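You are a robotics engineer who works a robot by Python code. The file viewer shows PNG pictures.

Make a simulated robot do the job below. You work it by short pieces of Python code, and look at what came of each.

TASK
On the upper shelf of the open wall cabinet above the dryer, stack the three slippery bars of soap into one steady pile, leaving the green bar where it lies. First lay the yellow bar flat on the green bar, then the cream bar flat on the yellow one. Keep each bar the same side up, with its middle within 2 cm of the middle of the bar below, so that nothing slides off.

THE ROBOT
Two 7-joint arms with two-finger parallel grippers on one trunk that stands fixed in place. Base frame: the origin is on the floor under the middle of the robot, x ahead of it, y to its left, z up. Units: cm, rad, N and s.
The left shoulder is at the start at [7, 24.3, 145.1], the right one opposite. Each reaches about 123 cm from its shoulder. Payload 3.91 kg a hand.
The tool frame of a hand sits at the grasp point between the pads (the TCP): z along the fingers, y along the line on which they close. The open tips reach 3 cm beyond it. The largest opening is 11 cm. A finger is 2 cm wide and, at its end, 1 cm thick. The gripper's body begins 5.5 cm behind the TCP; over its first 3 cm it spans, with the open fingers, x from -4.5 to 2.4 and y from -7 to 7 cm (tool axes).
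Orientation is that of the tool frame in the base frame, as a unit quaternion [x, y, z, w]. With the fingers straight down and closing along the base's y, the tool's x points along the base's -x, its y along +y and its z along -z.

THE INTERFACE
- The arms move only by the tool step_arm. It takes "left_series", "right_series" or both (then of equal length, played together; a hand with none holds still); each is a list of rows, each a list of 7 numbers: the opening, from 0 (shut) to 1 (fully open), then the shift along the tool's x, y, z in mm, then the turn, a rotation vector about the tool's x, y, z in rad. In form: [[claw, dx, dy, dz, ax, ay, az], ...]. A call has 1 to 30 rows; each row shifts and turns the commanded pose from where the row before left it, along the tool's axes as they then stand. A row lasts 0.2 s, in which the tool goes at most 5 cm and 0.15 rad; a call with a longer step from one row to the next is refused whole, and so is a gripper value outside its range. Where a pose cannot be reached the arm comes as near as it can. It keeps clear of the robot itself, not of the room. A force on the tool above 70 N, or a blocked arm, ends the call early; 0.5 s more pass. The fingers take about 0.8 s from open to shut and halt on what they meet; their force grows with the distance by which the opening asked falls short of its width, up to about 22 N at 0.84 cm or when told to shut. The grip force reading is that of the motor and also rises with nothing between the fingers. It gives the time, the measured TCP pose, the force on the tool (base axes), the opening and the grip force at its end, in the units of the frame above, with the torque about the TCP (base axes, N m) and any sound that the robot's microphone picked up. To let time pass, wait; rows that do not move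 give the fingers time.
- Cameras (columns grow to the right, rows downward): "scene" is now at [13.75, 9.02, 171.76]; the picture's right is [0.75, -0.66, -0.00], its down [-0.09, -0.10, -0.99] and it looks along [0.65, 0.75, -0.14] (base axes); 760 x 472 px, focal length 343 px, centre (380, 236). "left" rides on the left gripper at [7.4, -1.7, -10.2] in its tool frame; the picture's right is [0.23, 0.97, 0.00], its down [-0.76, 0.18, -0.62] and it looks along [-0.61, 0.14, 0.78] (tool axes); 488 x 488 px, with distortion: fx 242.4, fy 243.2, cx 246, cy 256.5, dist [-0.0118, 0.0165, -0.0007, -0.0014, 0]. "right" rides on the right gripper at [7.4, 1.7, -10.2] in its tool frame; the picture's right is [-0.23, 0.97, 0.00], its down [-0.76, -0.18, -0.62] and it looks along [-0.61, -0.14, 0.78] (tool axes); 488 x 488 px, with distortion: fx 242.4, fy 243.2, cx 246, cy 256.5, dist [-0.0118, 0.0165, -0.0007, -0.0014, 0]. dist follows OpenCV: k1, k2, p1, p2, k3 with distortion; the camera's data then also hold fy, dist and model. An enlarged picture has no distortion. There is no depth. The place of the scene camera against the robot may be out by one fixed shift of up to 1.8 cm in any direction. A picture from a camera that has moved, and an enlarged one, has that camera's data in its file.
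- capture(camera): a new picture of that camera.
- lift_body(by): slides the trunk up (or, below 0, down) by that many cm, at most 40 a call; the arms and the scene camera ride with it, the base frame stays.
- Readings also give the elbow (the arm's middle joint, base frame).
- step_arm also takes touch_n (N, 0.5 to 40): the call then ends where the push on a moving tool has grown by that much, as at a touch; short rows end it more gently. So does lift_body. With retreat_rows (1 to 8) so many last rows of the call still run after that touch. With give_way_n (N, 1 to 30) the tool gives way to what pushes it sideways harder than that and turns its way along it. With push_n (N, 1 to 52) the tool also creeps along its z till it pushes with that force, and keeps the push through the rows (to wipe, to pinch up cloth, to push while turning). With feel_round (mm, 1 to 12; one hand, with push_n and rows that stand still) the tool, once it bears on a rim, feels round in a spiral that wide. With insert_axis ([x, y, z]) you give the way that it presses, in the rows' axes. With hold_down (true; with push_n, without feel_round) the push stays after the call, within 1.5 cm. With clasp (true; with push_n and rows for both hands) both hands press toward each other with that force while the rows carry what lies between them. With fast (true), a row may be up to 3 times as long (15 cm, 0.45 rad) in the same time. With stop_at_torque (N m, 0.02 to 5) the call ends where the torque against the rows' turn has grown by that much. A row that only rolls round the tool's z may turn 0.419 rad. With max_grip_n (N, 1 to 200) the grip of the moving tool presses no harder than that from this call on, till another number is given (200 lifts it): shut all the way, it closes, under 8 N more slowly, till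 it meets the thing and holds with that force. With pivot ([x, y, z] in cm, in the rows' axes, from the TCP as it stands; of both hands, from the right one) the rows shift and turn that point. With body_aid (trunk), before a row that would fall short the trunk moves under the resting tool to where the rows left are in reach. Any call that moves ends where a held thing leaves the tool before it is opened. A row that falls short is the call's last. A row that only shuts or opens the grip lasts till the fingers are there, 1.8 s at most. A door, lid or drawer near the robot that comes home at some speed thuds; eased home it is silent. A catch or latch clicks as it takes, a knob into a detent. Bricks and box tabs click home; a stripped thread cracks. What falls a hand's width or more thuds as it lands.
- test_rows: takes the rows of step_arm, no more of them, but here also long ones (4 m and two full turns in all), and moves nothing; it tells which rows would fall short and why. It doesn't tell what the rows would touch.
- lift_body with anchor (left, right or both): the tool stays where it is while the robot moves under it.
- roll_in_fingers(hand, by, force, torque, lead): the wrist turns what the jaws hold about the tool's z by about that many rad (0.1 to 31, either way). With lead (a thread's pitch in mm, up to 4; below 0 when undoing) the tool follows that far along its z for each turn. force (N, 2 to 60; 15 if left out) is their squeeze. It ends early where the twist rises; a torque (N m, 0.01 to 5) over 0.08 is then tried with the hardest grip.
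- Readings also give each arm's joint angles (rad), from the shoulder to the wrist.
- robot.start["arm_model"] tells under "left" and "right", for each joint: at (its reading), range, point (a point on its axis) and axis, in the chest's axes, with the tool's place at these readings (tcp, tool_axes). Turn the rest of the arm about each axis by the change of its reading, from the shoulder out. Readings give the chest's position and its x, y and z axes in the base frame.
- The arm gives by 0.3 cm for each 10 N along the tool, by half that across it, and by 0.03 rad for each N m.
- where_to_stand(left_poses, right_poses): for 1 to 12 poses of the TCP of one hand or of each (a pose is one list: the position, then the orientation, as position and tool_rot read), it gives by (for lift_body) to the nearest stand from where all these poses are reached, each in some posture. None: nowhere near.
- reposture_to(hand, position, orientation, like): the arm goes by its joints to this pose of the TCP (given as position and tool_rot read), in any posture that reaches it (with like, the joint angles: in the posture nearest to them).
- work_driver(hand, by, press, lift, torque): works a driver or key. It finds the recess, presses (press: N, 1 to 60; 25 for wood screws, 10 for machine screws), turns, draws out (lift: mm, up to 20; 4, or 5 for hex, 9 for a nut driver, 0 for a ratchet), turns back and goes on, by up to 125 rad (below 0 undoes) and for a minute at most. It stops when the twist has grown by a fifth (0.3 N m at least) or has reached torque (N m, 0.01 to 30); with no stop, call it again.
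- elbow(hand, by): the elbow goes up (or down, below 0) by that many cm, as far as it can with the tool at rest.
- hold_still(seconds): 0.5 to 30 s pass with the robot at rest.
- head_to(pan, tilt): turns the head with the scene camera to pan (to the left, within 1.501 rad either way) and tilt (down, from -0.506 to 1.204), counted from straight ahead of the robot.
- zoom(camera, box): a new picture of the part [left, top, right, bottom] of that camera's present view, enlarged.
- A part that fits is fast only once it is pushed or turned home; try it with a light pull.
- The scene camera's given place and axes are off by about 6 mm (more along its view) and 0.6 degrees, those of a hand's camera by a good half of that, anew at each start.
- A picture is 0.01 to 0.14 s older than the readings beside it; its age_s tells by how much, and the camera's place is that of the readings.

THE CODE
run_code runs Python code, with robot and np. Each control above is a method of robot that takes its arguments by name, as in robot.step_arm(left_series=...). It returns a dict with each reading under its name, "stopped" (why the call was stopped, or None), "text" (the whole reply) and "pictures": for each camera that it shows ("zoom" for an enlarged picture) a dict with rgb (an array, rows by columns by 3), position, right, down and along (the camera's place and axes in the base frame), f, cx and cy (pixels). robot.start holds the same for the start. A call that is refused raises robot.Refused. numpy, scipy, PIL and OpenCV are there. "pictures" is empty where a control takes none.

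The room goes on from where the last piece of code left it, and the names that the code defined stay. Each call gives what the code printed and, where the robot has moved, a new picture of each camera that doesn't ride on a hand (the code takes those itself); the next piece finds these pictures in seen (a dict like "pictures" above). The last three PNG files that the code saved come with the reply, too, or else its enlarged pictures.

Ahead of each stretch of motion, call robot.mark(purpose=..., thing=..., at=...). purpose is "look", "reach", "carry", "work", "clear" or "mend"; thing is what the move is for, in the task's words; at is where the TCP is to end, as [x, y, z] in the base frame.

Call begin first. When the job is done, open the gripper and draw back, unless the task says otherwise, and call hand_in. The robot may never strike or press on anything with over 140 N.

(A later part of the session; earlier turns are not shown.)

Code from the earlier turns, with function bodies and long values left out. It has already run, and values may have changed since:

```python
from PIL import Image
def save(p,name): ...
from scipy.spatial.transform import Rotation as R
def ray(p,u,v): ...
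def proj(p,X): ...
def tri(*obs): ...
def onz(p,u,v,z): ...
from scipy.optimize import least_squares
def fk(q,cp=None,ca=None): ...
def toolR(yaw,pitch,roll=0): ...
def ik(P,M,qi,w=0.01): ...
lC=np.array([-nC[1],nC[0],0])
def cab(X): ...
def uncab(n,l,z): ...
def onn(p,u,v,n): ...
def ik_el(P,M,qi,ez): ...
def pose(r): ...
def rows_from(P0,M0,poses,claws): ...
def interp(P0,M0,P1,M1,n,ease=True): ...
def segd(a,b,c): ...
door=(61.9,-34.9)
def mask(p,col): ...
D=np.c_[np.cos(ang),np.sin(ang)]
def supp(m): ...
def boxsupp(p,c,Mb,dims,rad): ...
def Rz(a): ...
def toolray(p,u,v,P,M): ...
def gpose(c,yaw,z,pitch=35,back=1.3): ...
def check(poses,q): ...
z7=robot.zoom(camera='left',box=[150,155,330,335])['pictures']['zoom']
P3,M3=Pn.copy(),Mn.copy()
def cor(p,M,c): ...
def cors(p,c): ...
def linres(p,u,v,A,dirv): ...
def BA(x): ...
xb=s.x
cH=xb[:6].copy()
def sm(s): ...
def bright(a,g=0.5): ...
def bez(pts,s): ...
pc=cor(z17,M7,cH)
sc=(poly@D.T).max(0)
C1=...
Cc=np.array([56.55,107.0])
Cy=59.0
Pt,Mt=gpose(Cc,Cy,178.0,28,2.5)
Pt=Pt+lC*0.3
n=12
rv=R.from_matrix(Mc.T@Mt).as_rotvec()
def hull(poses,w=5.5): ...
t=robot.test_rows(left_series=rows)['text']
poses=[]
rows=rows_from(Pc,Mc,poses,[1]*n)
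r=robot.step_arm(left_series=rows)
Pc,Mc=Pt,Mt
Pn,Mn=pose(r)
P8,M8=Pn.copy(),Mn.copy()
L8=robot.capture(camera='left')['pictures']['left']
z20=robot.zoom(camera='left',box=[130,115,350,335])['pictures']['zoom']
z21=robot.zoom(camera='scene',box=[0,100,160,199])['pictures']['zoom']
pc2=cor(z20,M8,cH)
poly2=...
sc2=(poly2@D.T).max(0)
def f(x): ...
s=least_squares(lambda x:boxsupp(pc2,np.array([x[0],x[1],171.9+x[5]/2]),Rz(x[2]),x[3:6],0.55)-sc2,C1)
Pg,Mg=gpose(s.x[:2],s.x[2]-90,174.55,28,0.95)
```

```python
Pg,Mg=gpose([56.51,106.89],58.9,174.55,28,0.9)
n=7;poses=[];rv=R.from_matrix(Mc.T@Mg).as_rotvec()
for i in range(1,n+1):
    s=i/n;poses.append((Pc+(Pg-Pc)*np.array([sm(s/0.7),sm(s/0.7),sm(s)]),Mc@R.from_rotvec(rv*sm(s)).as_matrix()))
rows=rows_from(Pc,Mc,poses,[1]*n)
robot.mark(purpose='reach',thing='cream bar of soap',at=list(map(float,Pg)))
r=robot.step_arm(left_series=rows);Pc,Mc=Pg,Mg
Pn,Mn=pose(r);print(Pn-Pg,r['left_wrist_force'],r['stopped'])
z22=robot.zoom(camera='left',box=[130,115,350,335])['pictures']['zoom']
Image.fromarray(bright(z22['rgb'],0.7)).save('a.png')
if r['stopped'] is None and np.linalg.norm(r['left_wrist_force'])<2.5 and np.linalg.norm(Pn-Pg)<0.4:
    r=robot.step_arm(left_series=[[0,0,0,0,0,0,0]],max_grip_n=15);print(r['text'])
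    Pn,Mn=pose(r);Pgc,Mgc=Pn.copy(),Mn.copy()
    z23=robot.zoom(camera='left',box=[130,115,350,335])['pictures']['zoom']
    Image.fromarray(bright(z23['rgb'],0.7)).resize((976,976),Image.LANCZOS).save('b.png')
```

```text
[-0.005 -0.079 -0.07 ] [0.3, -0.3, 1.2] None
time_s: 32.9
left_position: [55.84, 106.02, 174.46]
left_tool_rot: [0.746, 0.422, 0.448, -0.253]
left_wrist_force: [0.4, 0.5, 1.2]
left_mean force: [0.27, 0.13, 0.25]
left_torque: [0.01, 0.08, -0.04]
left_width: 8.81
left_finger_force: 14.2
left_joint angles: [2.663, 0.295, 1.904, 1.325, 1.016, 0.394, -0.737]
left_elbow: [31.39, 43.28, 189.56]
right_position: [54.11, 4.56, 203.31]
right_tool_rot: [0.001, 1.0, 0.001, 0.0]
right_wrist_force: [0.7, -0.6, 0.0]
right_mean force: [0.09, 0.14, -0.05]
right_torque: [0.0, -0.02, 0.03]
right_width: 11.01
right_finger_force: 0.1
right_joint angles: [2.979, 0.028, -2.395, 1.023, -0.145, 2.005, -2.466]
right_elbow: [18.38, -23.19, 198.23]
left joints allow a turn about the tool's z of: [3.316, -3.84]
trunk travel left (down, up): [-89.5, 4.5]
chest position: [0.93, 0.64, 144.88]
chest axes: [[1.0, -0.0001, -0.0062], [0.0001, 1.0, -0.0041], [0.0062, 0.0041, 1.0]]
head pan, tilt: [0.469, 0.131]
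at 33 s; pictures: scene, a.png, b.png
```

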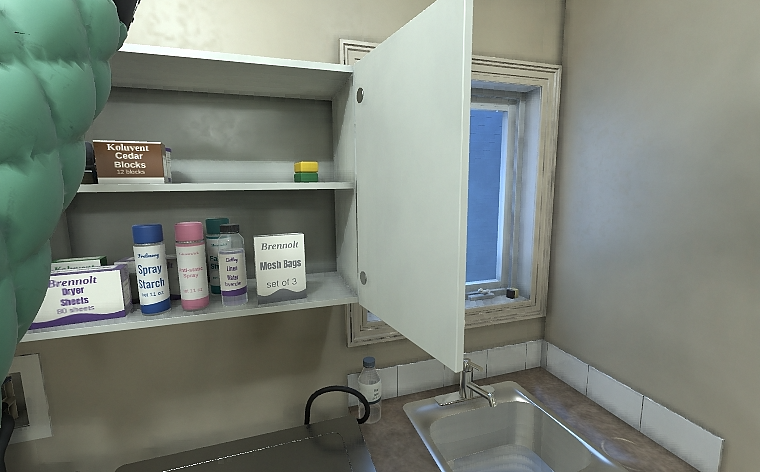

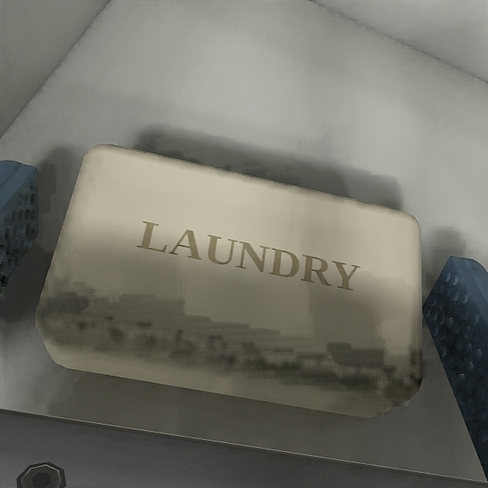

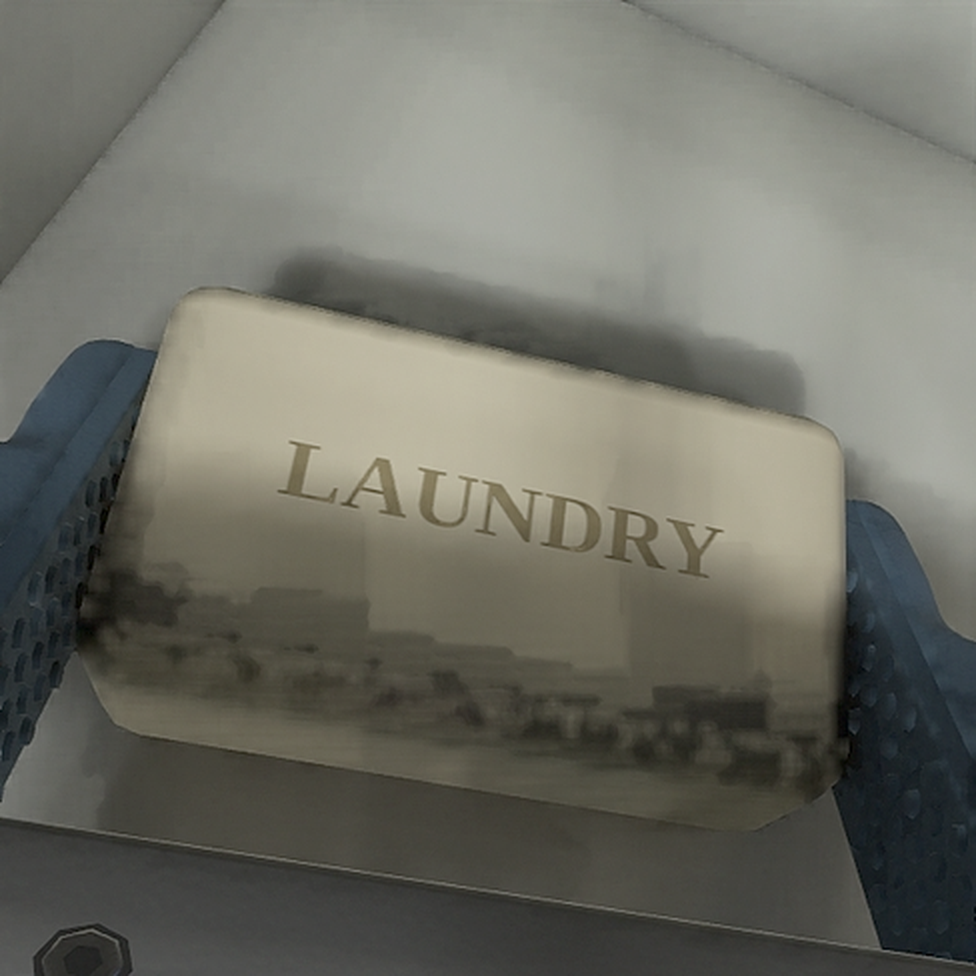

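```python
Pt=uncab(96.5,33.5,181.6);Mt=toolR(54,28)
n=16;rv=R.from_matrix(Mc.T@Mt).as_rotvec();poses=[]
for i in range(1,n+1):
    s=sm(i/n)
    poses.append((bez([Pc,uncab(114,36.8,181.5),uncab(101,38.2,181.6),Pt],s),Mc@R.from_rotvec(rv*s).as_matrix()))
hull(poses,4.4)
rows=rows_from(Pc,Mc,poses,[0]*n)
t=robot.test_rows(left_series=rows)['text'];print(t)
if 'every row' in t:
    robot.mark(purpose='carry',thing='cream bar of soap',at=list(map(float,Pt)))
    r=robot.step_arm(left_series=rows);print(r['text'])
    Pc,Mc=Pt,Mt
    Pn,Mn=pose(r);print(Pn-Pt)
    L9=robot.capture(camera='left')['pictures']['left'];save(L9,'c.png')
    z24=robot.zoom(camera='left',box=[130,115,350,335])['pictures']['zoom']
    Image.fromarray(bright(z24['rgb'],0.7)).resize((976,976),Image.LANCZOS).save('b.png')
```

```text
[114.3  36.6 174.8] camtop [108.1  36.8 189.2] Ltip [114.6  42.3 172.7] Rtip [117.3  31.8 172.7] Rcar [109.5  29.3 176.5] Rbody [105.6  28.5 177.6]
[114.2  36.7 175.4] camtop [108.   36.8 189.9] Ltip [114.5  42.3 173.4] Rtip [117.2  31.8 173.4] Rcar [109.4  29.3 177.1] Rbody [105.5  28.6 178.2]
[113.9  36.7 176.3] camtop [107.8  36.9 190.8] Ltip [114.3  42.4 174.2] Rtip [116.9  31.9 174.2] Rcar [109.1  29.4 178. ] Rbody [105.2  28.6 179.1]
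[113.3  36.8 177.3] camtop [107.2  37.  191.8] Ltip [113.7  42.4 175.3] Rtip [116.3  31.9 175.3] Rcar [108.4  29.5 179.1] Rbody [104.6  28.8 180.1]
[112.3  36.9 178.4] camtop [106.2  37.1 192.8] Ltip [112.7  42.5 176.3] Rtip [115.2  32.  176.3] Rcar [107.4  29.6 180.1] Rbody [103.5  28.9 181.2]
[110.9  36.9 179.3] camtop [104.7  37.3 193.8] Ltip [111.4  42.6 177.2] Rtip [113.8  32.1 177.2] Rcar [105.9  29.7 181. ] Rbody [102.   29.  182.1]
[109.1  37.  180.1] camtop [102.9  37.3 194.5] Ltip [109.6  42.6 178. ] Rtip [111.9  32.1 178. ] Rcar [104.   29.8 181.8] Rbody [100.1  29.1 182.9]
[107.   36.9 180.7] camtop [100.8  37.3 195.1] Ltip [107.5  42.5 178.6] Rtip [109.8  32.  178.6] Rcar [101.9  29.8 182.4] Rbody [ 98.   29.1 183.5]
[104.8  36.7 181.1] camtop [ 98.7  37.2 195.6] Ltip [105.4  42.3 179. ] Rtip [107.6  31.8 179. ] Rcar [ 99.7  29.6 182.8] Rbody [ 95.7  29.  183.9]
[102.7  36.4 181.4] camtop [ 96.5  36.9 195.8] Ltip [103.3  42.  179.3] Rtip [105.4  31.4 179.3] Rcar [ 97.5  29.3 183.1] Rbody [ 93.6  28.8 184.2]
[100.7  35.9 181.5] camtop [ 94.6  36.4 196. ] Ltip [101.4  41.5 179.4] Rtip [103.5  30.9 179.4] Rcar [ 95.5  28.9 183.2] Rbody [ 91.6  28.3 184.3]
[ 99.2  35.3 181.6] camtop [ 93.   35.9 196. ] Ltip [ 99.9  40.9 179.5] Rtip [101.8  30.3 179.5] Rcar [ 93.9  28.3 183.3] Rbody [ 89.9  27.8 184.4]
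[ 97.9  34.7 181.6] camtop [ 91.8  35.3 196.1] Ltip [ 98.7  40.3 179.5] Rtip [100.6  29.6 179.5] Rcar [ 92.6  27.7 183.3] Rbody [ 88.7  27.2 184.4]
[ 97.1  34.1 181.6] camtop [ 91.   34.7 196.1] Ltip [ 97.9  39.7 179.5] Rtip [ 99.8  29.  179.5] Rcar [ 91.8  27.2 183.3] Rbody [ 87.9  26.7 184.4]
[ 96.7  33.7 181.6] camtop [ 90.6  34.3 196.1] Ltip [ 97.5  39.3 179.5] Rtip [ 99.3  28.6 179.5] Rcar [ 91.3  26.8 183.3] Rbody [ 87.4  26.3 184.4]
[ 96.5  33.5 181.6] camtop [ 90.4  34.2 196.1] Ltip [ 97.3  39.1 179.5] Rtip [ 99.1  28.5 179.5] Rcar [ 91.1  26.6 183.3] Rbody [ 87.2  26.1 184.4]
every row is in reach
time_s: 36.6
left_position: [45.54, 91.33, 181.52]
left_tool_rot: [0.763, 0.392, 0.458, -0.234]
left_wrist_force: [0.2, 0.0, -2.0]
left_torque: [-0.06, 0.04, -0.04]
left_width: 8.81
left_finger_force: 14.6
left_joint angles: [2.71, -0.009, 1.677, 1.674, 1.356, 0.646, -1.096]
left_elbow: [30.06, 27.65, 194.02]
right_position: [54.23, 4.52, 203.21]
right_tool_rot: [0.001, 1.0, 0.001, 0.0]
right_wrist_force: [0.3, -0.1, -0.5]
right_torque: [0.02, 0.05, -0.02]
right_width: 11.01
right_finger_force: 0.0
right_joint angles: [2.976, 0.023, -2.395, 1.019, -0.145, 2.007, -2.464]
right_elbow: [18.63, -23.09, 197.98]
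left joints allow a turn about the tool's z of: [2.094, -4.014]
trunk travel left (down, up): [-89.5, 4.5]
chest position: [0.93, 0.47, 144.9]
chest axes: [[1.0, 0.0, -0.0065], [0.0, 1.0, -0.0031], [0.0065, 0.0031, 1.0]]
head pan, tilt: [0.469, 0.131]
[ 0.02  -0.117 -0.08 ]
at 37 s; pictures: scene, c.png, b.png
```

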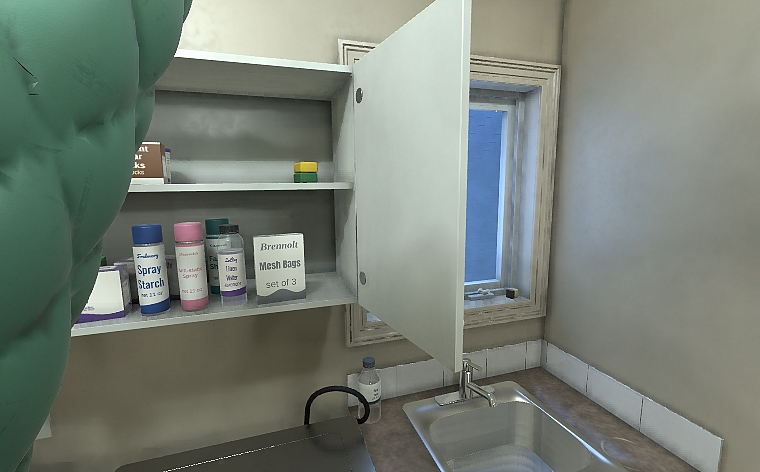

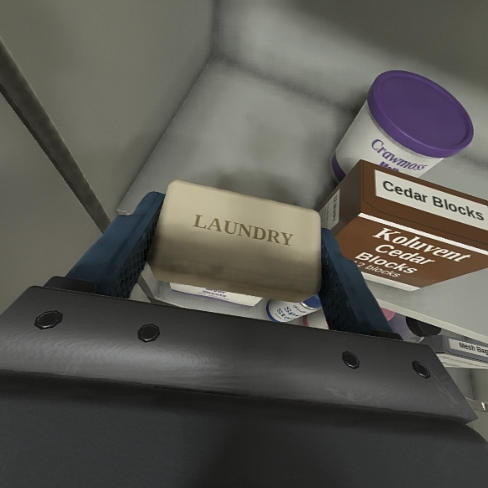

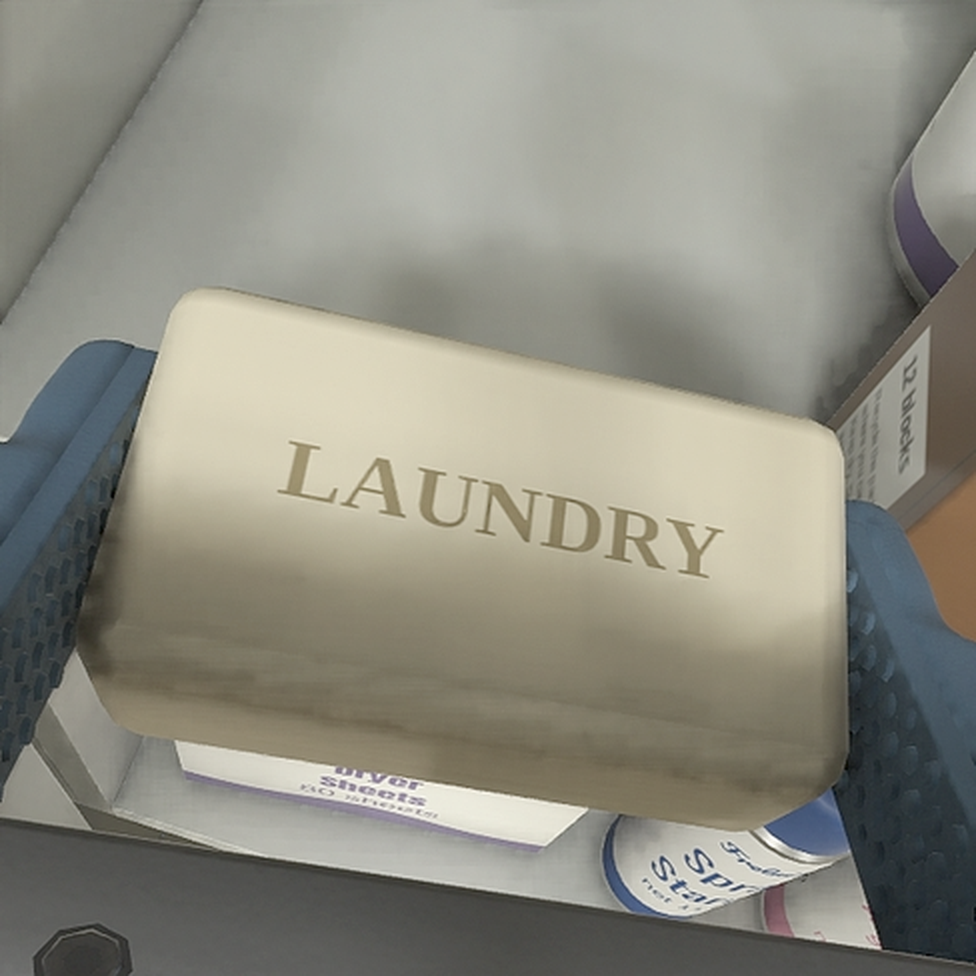

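```python
pc3=cor(z24,Mn,cH)
poly3=np.array([[172,313],[184,295],[205,288],[235,289],[808,419],[832,431],[845,456],[848,752],[840,780],[828,793],[765,828],[745,832],[715,830],[143,736],[116,724],[82,660],[77,632]],float)/2-0.25
s3=(poly3@D.T).max(0)
s=least_squares(lambda x:boxsupp(pc3,x[:3],Rz(x[3]),[8.82,5.22,2.92],0.55)-s3,list(Pn+[0.6,0.8,-1.1])+[144]);off=Rz(-54)@(s.x[:3]-Pn);print('bar from TCP',off,s.x[3],np.std(s.fun))
Pt,Mt=gpose([98.6,71.6],53.2,181.2,28,float(np.clip(off[0],0.8,1.3)))
ctrl=[Pc,uncab(95,10,181.8),uncab(91,-8,181.9),uncab(104,-18.5,181.9),Pt]
ss=np.linspace(0,1,400);pp=np.array([bez(ctrl,s) for s in ss]);al=np.r_[0,np.cumsum(np.linalg.norm(np.diff(pp,axis=0),axis=1))]
n=28;rv=R.from_matrix(Mc.T@Mt).as_rotvec();poses=[]
for i in range(1,n+1):
    h=sm(i/n);poses.append((bez(ctrl,np.interp(h*al[-1],al,ss)),Mc@R.from_rotvec(rv*h).as_matrix()))
gap=[]
for P,M in poses:
    for v in [(0,-5.4,2.6),(0,5.4,2.6),(0.7,-4.4,3.9),(0.7,4.4,3.9)]:
        c=cab(P+M@np.array(v));gap.append(np.hypot(max(102.3-c[0],0,c[0]-108.5),max(15.3-c[1],0,c[1]-27.3)))
print('gap to cedar box',min(gap))
check(poses[3::4],np.array(r['left_joint angles']))
rows=rows_from(Pc,Mc,poses,[0]*n)
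t=robot.test_rows(left_series=rows)['text'];print(t)
if 'every row' in t and min(gap)>1.2:
    robot.mark(purpose='carry',thing='cream bar of soap',at=list(map(float,Pt)))
    r=robot.step_arm(left_series=rows);print(r['text'])
    Pc,Mc=Pt,Mt
    Pn,Mn=pose(r);print(Pn-Pt)
    L10=robot.capture(camera='left')['pictures']['left']
    z25=robot.zoom(camera='left',box=[130,115,350,335])['pictures']['zoom']
    Image.fromarray(bright(z25['rgb'],0.6)).resize((976,976),Image.LANCZOS).save('b.png')
    z26=robot.zoom(camera='scene',box=[240,120,370,200])['pictures']['zoom'];save(z26,'c.png')
```

```text
bar from TCP [ 0.752 -0.038 -1.21 ] 143.96486711077426 0.5044659459336702
gap to cedar box 1.5379786193634148
[ 96.245  29.844 181.631] wr [ 79.696  27.06  190.546] el [ 41.116  -4.749 192.889] cam [ 90.507  30.601 192.953] q [ 2.68 -0.05  1.69  1.69  1.35  0.65 -1.06] 0.0
[ 95.526  20.42  181.704] wr [ 78.972  17.669 190.62 ] el [ 38.568 -11.882 190.761] cam [ 89.79   21.189 193.027] q [ 2.61 -0.18  1.72  1.74  1.35  0.64 -0.94] 0.0
[ 95.223   7.507 181.786] wr [ 78.662   4.803 190.702] el [ 35.741 -20.549 186.143] cam [ 89.49    8.292 193.109] q [ 2.5  -0.33  1.73  1.75  1.31  0.66 -0.72] 0.0
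[ 98.251  -6.147 181.806] wr [ 81.682  -8.802 190.724] el [ 34.823 -24.596 182.95 ] cam [ 92.519  -5.345 193.129] q [ 2.44 -0.4   1.81  1.61  1.11  0.63 -0.38] 0.0
[107.063 -15.288 181.641] wr [ 90.487 -17.897 190.559] el [ 42.805 -26.204 177.787] cam [101.333 -14.471 192.963] q [ 2.27 -0.32  1.75  1.32  1.05  0.71 -0.12] 0.0
[116.096 -17.841 181.351] wr [ 99.516 -20.417 190.27 ] el [ 52.071 -22.86  174.499] cam [110.369 -17.013 192.674] q [ 2.17 -0.15  1.7   1.01  1.    0.77  0.05] 0.0
[119.755 -17.938 181.2  ] wr [103.172 -20.501 190.119] el [ 56.082 -20.328 173.145] cam [114.028 -17.105 192.522] q [ 2.13 -0.07  1.68  0.86  0.98  0.81  0.12] 0.0
every row is in reach
time_s: 44.9
left_position: [98.1, 71.2, 181.18]
left_tool_rot: [0.765, 0.385, 0.462, -0.229]
left_wrist_force: [0.1, 1.0, -0.7]
left_torque: [0.01, 0.05, -0.02]
left_width: 8.81
left_finger_force: 14.7
left_joint angles: [1.789, 0.056, 0.789, 0.873, 1.894, 1.201, 0.051]
left_elbow: [58.94, 29.96, 159.04]
right_position: [54.31, 4.52, 203.15]
right_tool_rot: [0.001, 1.0, 0.001, 0.0]
right_wrist_force: [-0.7, -0.4, 0.0]
right_torque: [-0.04, 0.02, -0.04]
right_width: 11.01
right_finger_force: 0.1
right_joint angles: [2.986, 0.026, -2.391, 1.026, -0.143, 2.007, -2.461]
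right_elbow: [18.36, -23.1, 198.03]
left joints allow a turn about the tool's z of: [3.142, -2.793]
trunk travel left (down, up): [-89.5, 4.5]
chest position: [1.37, 0.49, 144.97]
chest axes: [[1.0, 0.0, -0.0094], [0.0, 1.0, -0.0026], [0.0094, 0.0026, 1.0]]
head pan, tilt: [0.469, 0.131]
[-0.021  0.241 -0.02 ]
at 45 s; pictures: scene, b.png, c.png
```

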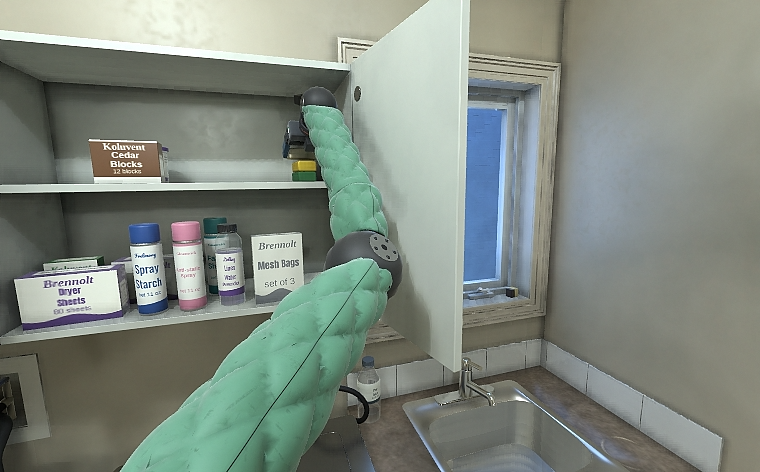

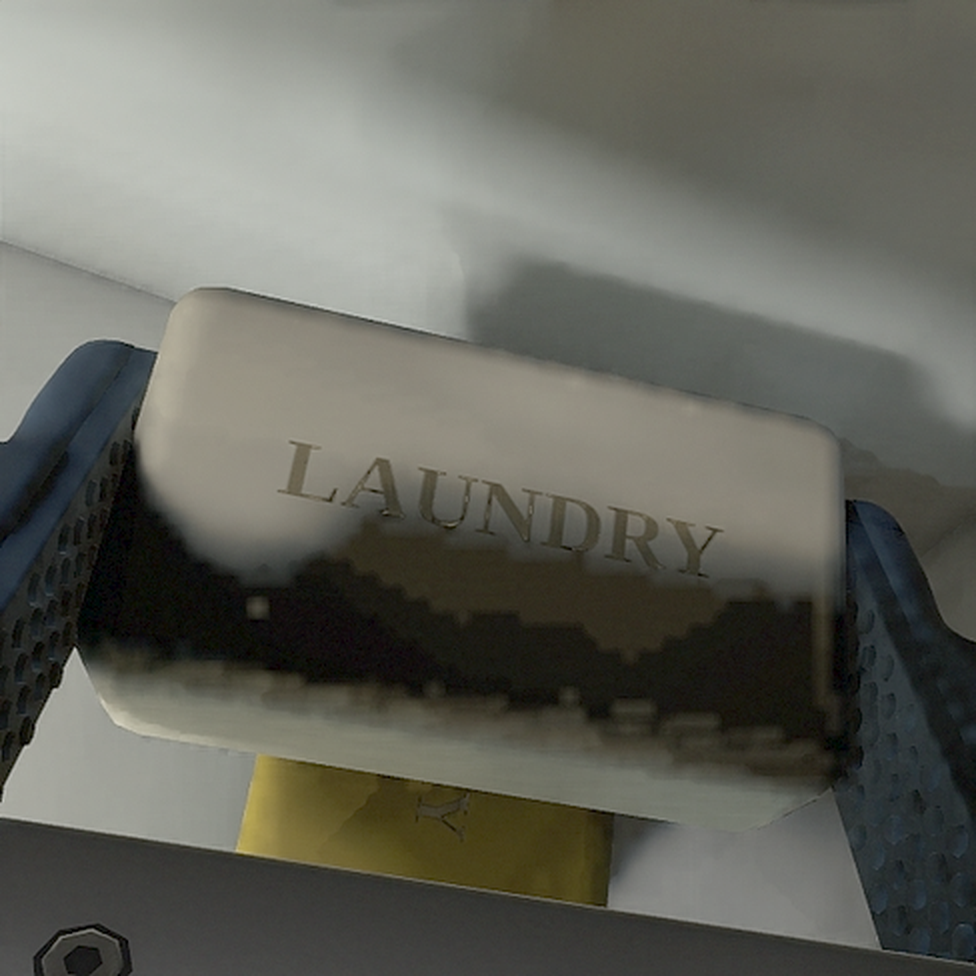

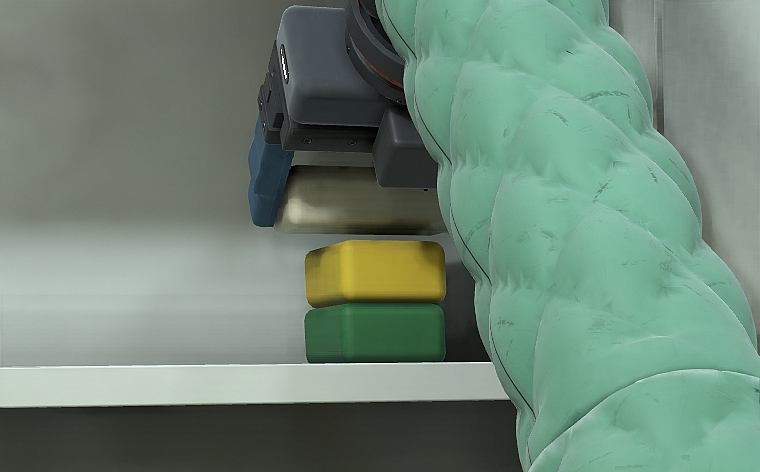

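```python
pc4=cor(z25,Mn,cH);Rb=Rz(-53.2)
eL=Rb@(onz(pc4,247/2,802/2,177.3)-Pn);eR=Rb@(onz(pc4,611/2,860/2,177.3)-Pn)
yl=Rb@(onz(pc4,463/2,840/2,177.75)-Pn)
yl0=Rz(-97.2)@(onz(cor(z7,M3,cH),595/2,641/2,174.83)-np.array([xb[13],xb[14],0]))
print('edges',eL,eR,'letter',yl,yl0)
dx=(yl[0]-yl0[0])-0.85;dy=(eL[1]+eR[1])/2-off[1];print('yellow minus cream',dx,dy)
dv=Rz(53.2)@np.array([dx,dy,0])+(Pn-Pc)*np.array([1,1,0]);print(dv)
dv=np.clip(dv,-0.5,0.5)
ds=(0.2,0.45,0.65,0.8,0.93,1.05,1.15)
poses=[(Pc+dv*sm((i+1)/3)+np.array([0,0,-d]),Mc) for i,d in enumerate(ds)]
rows=rows_from(Pc,Mc,poses,[0]*len(ds));Pt=poses[-1][0]
robot.mark(purpose='carry',thing='cream bar of soap',at=list(map(float,Pt)))
r=robot.step_arm(left_series=rows,touch_n=2.0);print(r['text'])
Pn,Mn=pose(r);print(Pn-Pt);Pc=np.array([Pt[0],Pt[1],Pn[2]])
z25=robot.zoom(camera='left',box=[130,115,350,335])['pictures']['zoom']
Image.fromarray(bright(z25['rgb'],0.6)).save('b.png')
z26=robot.zoom(camera='scene',box=[240,120,370,200])['pictures']['zoom'];save(z26,'c.png')
```

```text
edges [-1.801  2.514 -3.88 ] [-1.792 -2.699 -3.88 ] letter [-1.95  -0.464 -3.43 ] [ -2.587  -0.406 174.83 ]
yellow minus cream -0.21326997070639864 -0.055121306323927775
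[-0.104  0.037  0.   ]
time_s: 46.6
left_position: [98.03, 71.08, 180.55]
left_tool_rot: [0.766, 0.385, 0.461, -0.23]
left_wrist_force: [-0.1, -0.2, 1.1]
left_torque: [0.0, 0.09, -0.01]
left_width: 8.81
left_finger_force: 14.9
left_joint angles: [1.777, 0.049, 0.792, 0.89, 1.895, 1.199, 0.044]
left_elbow: [59.34, 29.76, 158.75]
right_position: [54.28, 4.52, 203.15]
right_tool_rot: [0.001, 1.0, 0.001, 0.0]
right_wrist_force: [0.3, -0.3, -0.2]
right_torque: [-0.01, -0.01, 0.0]
right_width: 11.01
right_finger_force: 0.0
right_joint angles: [2.985, 0.024, -2.391, 1.025, -0.143, 2.007, -2.461]
right_elbow: [18.29, -23.06, 198.11]
left joints allow a turn about the tool's z of: [3.142, -2.967]
trunk travel left (down, up): [-89.5, 4.5]
chest position: [1.22, 0.22, 145.02]
chest axes: [[1.0, 0.0, -0.009], [0.0, 1.0, -0.0023], [0.009, 0.0023, 1.0]]
head pan, tilt: [0.469, 0.131]
stopped in row 6 (left hand): the force on the tool changed by as much as was asked; the commanded pose now lies on the row's line, as far along as the tool got
[0.014 0.084 0.5  ]
at 47 s; pictures: scene, b.png, c.png
```

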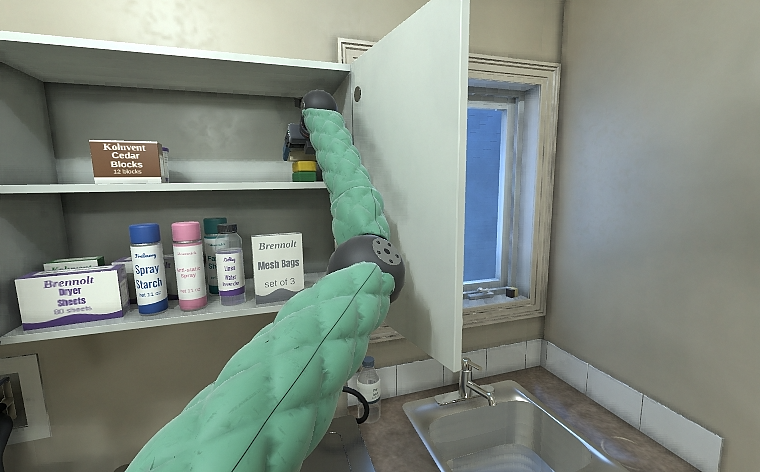

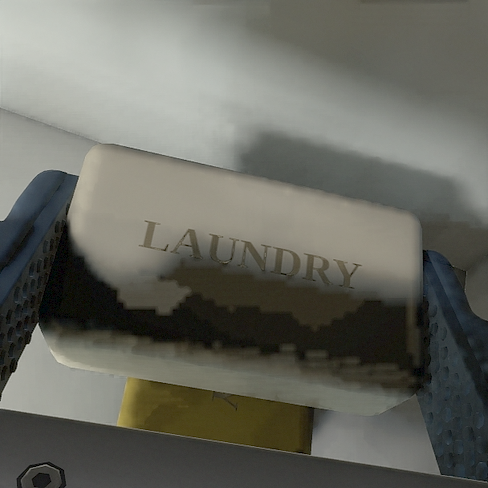

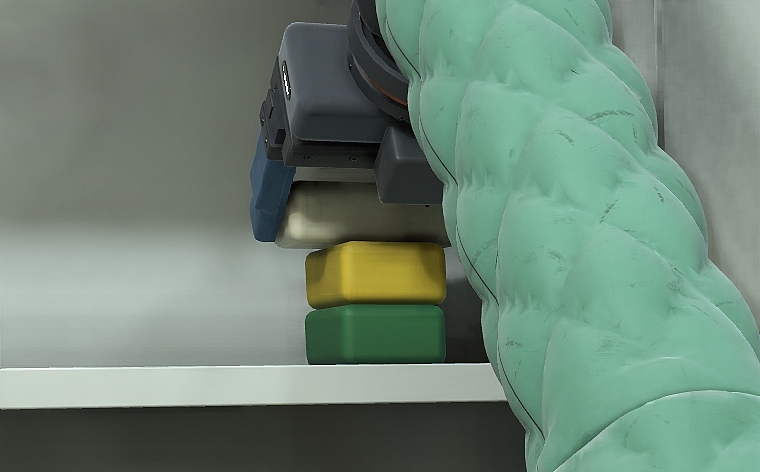

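```python
hd=Rz(53.2)@np.array([1.,0,0])
Pt=uncab(98,3,182.0);Mt=toolR(32,28)
ctrl=[Pc,Pc-hd*9+[0,0,0.9],Pc-hd*12+[0,0,1.2]+lC*3,Pt]
ss=np.linspace(0,1,400);pp=np.array([bez(ctrl,s) for s in ss]);al=np.r_[0,np.cumsum(np.linalg.norm(np.diff(pp,axis=0),axis=1))]
n=16;rv=R.from_matrix(Mc.T@Mt).as_rotvec();poses=[]
for i in range(1,n+1):
    h=sm(i/n);poses.append((bez(ctrl,np.interp(h*al[-1],al,ss)),Mc@R.from_rotvec(rv*sm((h-0.1)/0.8)).as_matrix()))
q=np.array(r['left_joint angles']);dP=Pn-fk(q)[0];print(dP)
barc=Pn+hd*0.85
for P,M in poses:
    q,e=ik(P-dP,M,q);pts=cab(fk(q)[2]+dP*0.5)
    alt=[]
    for ez in(148,153,158,163):
        qq,_=ik_el(P-dP,M,q,ez);p2=cab(fk(qq)[2]+dP*0.5);alt.append(round(segd(p2[3],p2[5],door),1))
    print(cab(P).round(1),'el',pts[3].round(1),'door',round(segd(pts[3],pts[5],door),1),alt,'Rtip rel bar',(Rb@(P+M@np.array([1,5.5,2.6])-barc))[:2].round(1),'Ltip',(Rb@(P+M@np.array([1,-5.5,2.6])-barc))[:2].round(1))
rows=rows_from(Pc,Mc,[(Pc,Mc)]*4+poses,[0.83,0.89,0.95,1]+[1]*n)
print(robot.test_rows(left_series=rows)['text'])
```

```text
[ 1.62   0.387 -1.066]
[119.3 -17.9 180.6] el [ 63.6 -21.  158. ] door 14.0 [np.float64(28.8), np.float64(21.9), np.float64(14.4), np.float64(12.3)] Rtip rel bar [ 1.5 -5.5] Ltip [1.5 5.5]
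[118.3 -18.  180.7] el [ 63.  -21.9 157.6] door 13.1 [np.float64(28.5), np.float64(19.6), np.float64(13.2), np.float64(11.4)] Rtip rel bar [ 0.4 -5.5] Ltip [0.4 5.5]
[116.7 -18.1 180.9] el [ 62.1 -23.1 157.1] door 11.8 [np.float64(28.0), np.float64(16.8), np.float64(11.5), np.float64(10.3)] Rtip rel bar [-1.2 -5.4] Ltip [-1.2  5.6]
[114.6 -18.  181.1] el [ 60.9 -24.6 156.4] door 10.3 [np.float64(27.6), np.float64(13.9), np.float64(9.9), np.float64(9.1)] Rtip rel bar [-3.3 -5. ] Ltip [-3.2  6. ]
[112.2 -17.4 181.3] el [ 59.6 -26.1 155.9] door 9.1 [np.float64(22.4), np.float64(11.4), np.float64(8.6), np.float64(8.3)] Rtip rel bar [-5.6 -4. ] Ltip [-5.3  7. ]
[109.9 -15.9 181.5] el [ 58.5 -27.2 155.6] door 8.3 [np.float64(17.6), np.float64(9.8), np.float64(8.0), np.float64(8.1)] Rtip rel bar [-7.9 -2.3] Ltip [-7.2  8.7]
[107.8 -13.8 181.6] el [ 57.8 -27.9 155.7] door 8.1 [np.float64(15.6), np.float64(9.1), np.float64(8.0), np.float64(8.5)] Rtip rel bar [-10.  -0.] Ltip [-8.7 10.9]
[106.  -11.4 181.7] el [ 57.3 -28.1 156.2] door 8.2 [np.float64(15.2), np.float64(9.1), np.float64(8.3), np.float64(9.1)] Rtip rel bar [-11.8   2.5] Ltip [-9.8 13.4]
[104.3  -8.8 181.8] el [ 57.2 -28.  156.9] door 8.4 [np.float64(15.7), np.float64(9.6), np.float64(8.5), np.float64(9.6)] Rtip rel bar [-13.4   5.3] Ltip [-10.7  15.9]
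[102.8  -6.2 181.9] el [ 57.3 -27.6 157.8] door 8.6 [np.float64(16.8), np.float64(10.4), np.float64(8.6), np.float64(9.9)] Rtip rel bar [-14.8   8. ] Ltip [-11.5  18.5]
[101.5  -3.8 181.9] el [ 57.6 -27.1 158.7] door 8.9 [np.float64(18.1), np.float64(11.5), np.float64(9.0), np.float64(10.0)] Rtip rel bar [-16.   10.5] Ltip [-12.3  20.9]
[100.3  -1.6 181.9] el [ 57.9 -26.6 159.3] door 9.3 [np.float64(19.4), np.float64(12.6), np.float64(9.5), np.float64(9.9)] Rtip rel bar [-17.   12.9] Ltip [-13.   23.1]
[ 99.4   0.3 182. ] el [ 58.1 -26.1 159.8] door 9.6 [np.float64(20.5), np.float64(13.5), np.float64(10.0), np.float64(10.0)] Rtip rel bar [-17.7  14.9] Ltip [-13.7  25.1]
[ 98.6   1.7 182. ] el [ 58.4 -25.7 160.2] door 9.8 [np.float64(21.4), np.float64(14.3), np.float64(10.5), np.float64(10.0)] Rtip rel bar [-18.2  16.4] Ltip [-14.2  26.7]
[ 98.2   2.7 182. ] el [ 58.5 -25.5 160.4] door 10.0 [np.float64(22.0), np.float64(14.8), np.float64(10.8), np.float64(10.1)] Rtip rel bar [-18.5  17.4] Ltip [-14.5  27.7]
[ 98.   3. 182.] el [ 58.6 -25.4 160.5] door 10.1 [np.float64(22.2), np.float64(15.0), np.float64(10.9), np.float64(10.2)] Rtip rel bar [-18.6  17.7] Ltip [-14.6  28. ]
every row is in reach
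at 47 s; pictures: scene
```

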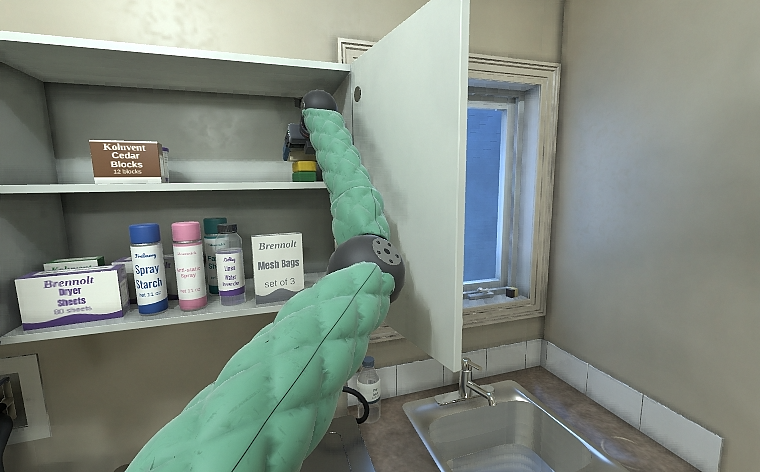

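```python
Pt=uncab(98,5,182.0);Mt=toolR(24,28)
ctrl=[Pc,Pc-hd*8.5+[0,0,1.0],Pc-hd*9+[0,0,1.3],uncab(110,-3,182),Pt]
pp=np.array([bez(ctrl,s) for s in ss]);al=np.r_[0,np.cumsum(np.linalg.norm(np.diff(pp,axis=0),axis=1))]
n=18;rv=R.from_matrix(Mc.T@Mt).as_rotvec();poses=[]
for i in range(1,n+1):
    h=sm(i/n);poses.append((bez(ctrl,np.interp(h*al[-1],al,ss)),Mc@R.from_rotvec(rv*sm((h-0.06)/0.8)).as_matrix()))
q=np.array(r['left_joint angles']);dd=[];gp=[]
for P,M in poses:
    q,e=ik(P-dP,M,q);pts=cab(fk(q)[2]+dP*0.5);dd.append(segd(pts[3],pts[5],door))
    for y in(-5.45,5.45):
        c=Rb@(P+M@np.array([1,y,2.6])-barc);gp.append(np.hypot(max(abs(c[0])-2.62,0),max(abs(c[1])-4.42,0)))
print(np.round(dd,1),np.round(gp[:14],2))
rows=rows_from(Pc,Mc,[(Pc,Mc)]*4+poses,[0.83,0.89,0.95,1]+[1]*n)
t=robot.test_rows(left_series=rows)['text'];print(t)
if 'every row' in t and min(dd)>8.5 and min(gp)>0.7:
    robot.mark(purpose='clear',thing='cream bar of soap',at=list(map(float,Pt)))
    r=robot.step_arm(left_series=rows);print(r['text'])
    Pc,Mc=Pt,Mt;Pn,Mn=pose(r)
    L11=robot.capture(camera='left')['pictures']['left'];save(L11,'c.png')
    u,v=proj(L11,[98.5,71.5,177]);v=max(v,70);u=min(u,418)
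    z27=robot.zoom(camera='left',box=[int(u-70),int(v-70),int(u+70),int(v+70)])['pictures']['zoom']
    Image.fromarray(z27['rgb']).resize((976,976),Image.LANCZOS).save('a.png')
    z28=robot.zoom(camera='scene',box=[240,120,370,200])['pictures']['zoom'];save(z28,'b.png')
```

```text
[14.  13.3 12.2 10.9  9.7  9.1  9.   9.2  9.6 10.1 10.7 11.2 11.6 11.8
 11.8 11.8 11.8 11.8] [0.99 1.07 0.99 1.07 1.03 1.03 1.2  0.86 2.53 1.95 4.67 3.57 6.91 4.75]
every row is in reach
time_s: 51.7
left_position: [66.41, 72.13, 181.77]
left_tool_rot: [0.837, 0.179, 0.506, -0.109]
left_wrist_force: [-0.3, 0.2, 0.3]
left_torque: [0.0, -0.03, 0.04]
left_width: 10.97
left_finger_force: 0.1
left_joint angles: [1.866, -0.051, 0.937, 1.684, 2.238, 1.721, -1.004]
left_elbow: [57.89, 24.66, 162.6]
right_position: [54.28, 4.49, 203.14]
right_tool_rot: [0.001, 1.0, 0.001, 0.0]
right_wrist_force: [0.9, -0.7, 0.4]
right_torque: [-0.02, 0.04, 0.0]
right_width: 11.01
right_finger_force: 0.0
right_joint angles: [2.981, 0.024, -2.389, 1.021, -0.143, 2.007, -2.461]
right_elbow: [18.21, -22.84, 198.14]
left joints allow a turn about the tool's z of: [2.443, -4.189]
trunk travel left (down, up): [-89.5, 4.5]
chest position: [1.08, 0.36, 144.99]
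chest axes: [[1.0, 0.0, -0.008], [0.0, 1.0, -0.0023], [0.008, 0.0023, 1.0]]
head pan, tilt: [0.469, 0.131]
at 52 s; pictures: scene, c.png, a.png, b.png
```

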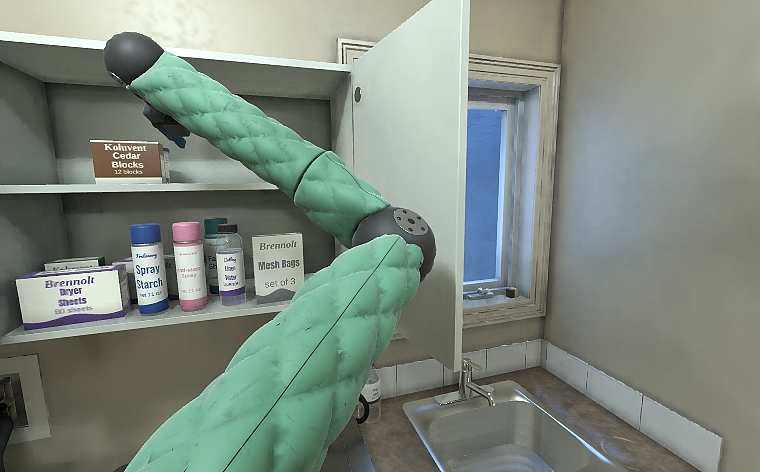

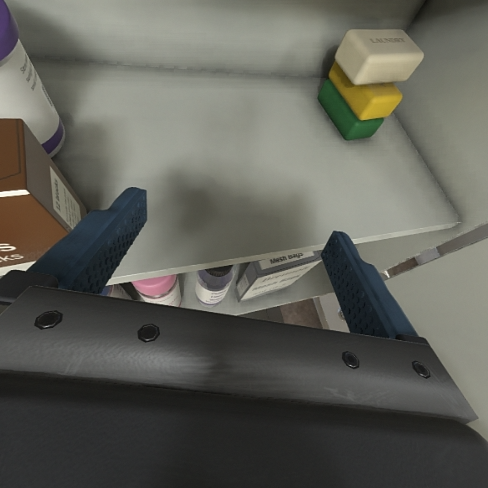

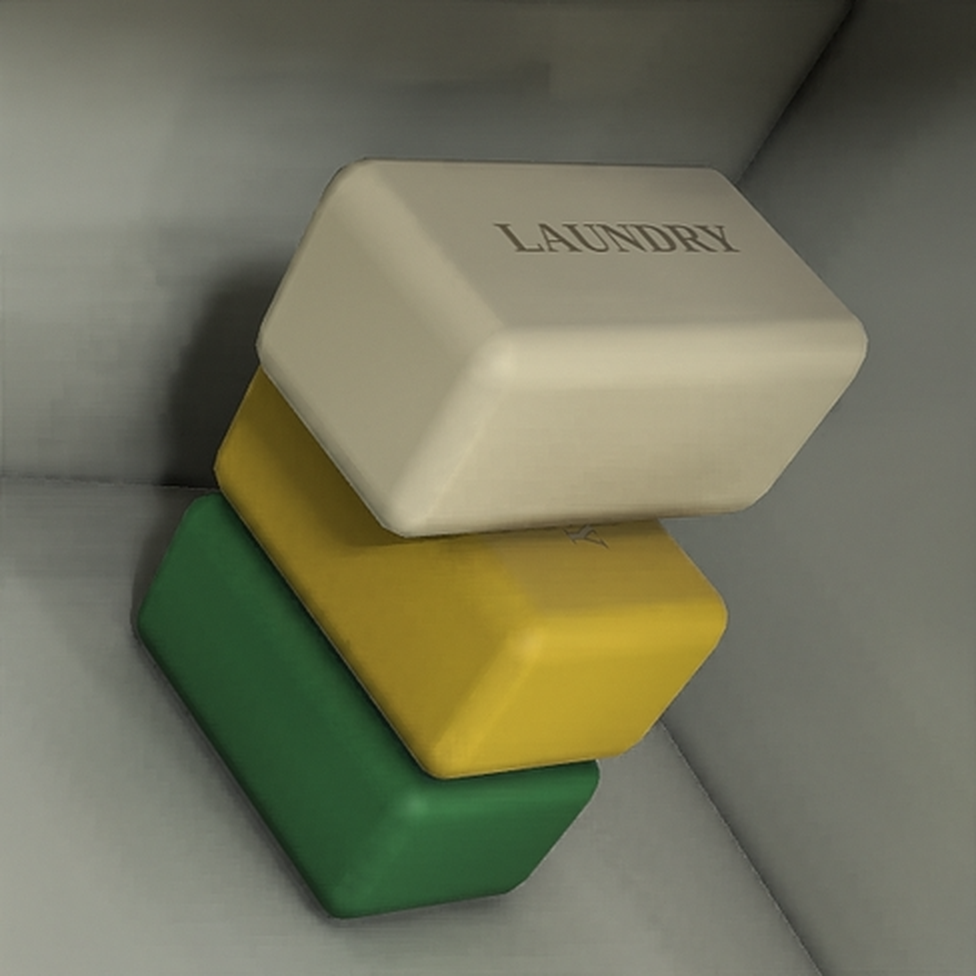

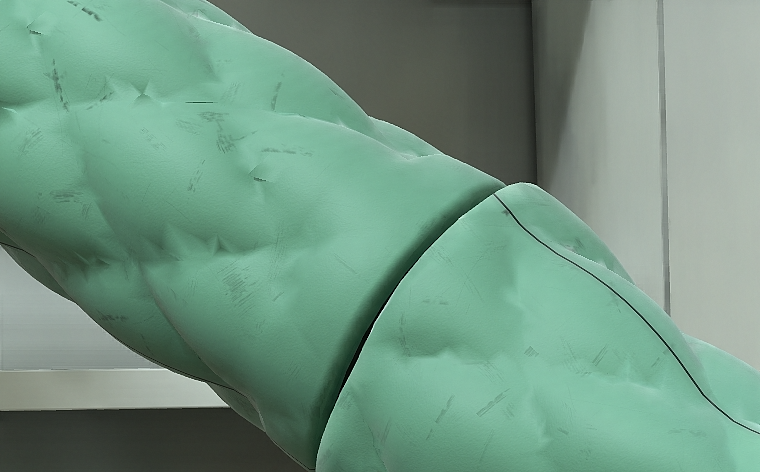

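```python
pf=cor(z27,Mn,cH);dims=[8.82,5.2,2.92]
pcr=np.array([[338,170],[350,161],[368,158],[706,167],[722,173],[860,320],[868,342],[862,365],[765,497],[745,512],[410,537],[388,528],[262,365],[257,345],[260,328]],float)/2-0.25
out={}
for k,(sp,idx,zc,y0) in dict(green=(supp(mask(z27,'g')),list(range(2,27)),0.5,53),yellow=(supp(mask(z27,'y')),list(range(0,27)),1.5,53),cream=((pcr@D.T).max(0),list(range(48)),2.5,143)).items():
    s=least_squares(lambda x:(boxsupp(pf,np.array([x[0],x[1],171.9+zc*2.92]),Rz(x[2]),dims,0.55)-sp)[idx],[98.5,71.5,y0]);out[k]=s.x;print(k,s.x,round(np.std(s.fun),2))
print(np.linalg.norm((out['yellow']-out['green'])[:2]),np.linalg.norm((out['cream']-out['yellow'])[:2]),'green at first',xb[20:23])
```

```text
green [98.21  71.529 52.348] 0.69
yellow [98.444 71.46  52.717] 0.36
cream [ 98.782  71.727 142.632] 0.62
0.243383021972687 0.430725887775269 green at first [98.472 71.479 53.197]
at 52 s; pictures: none, as the robot has not moved
```

Request:
hand_in()

```text
Handed in.
```

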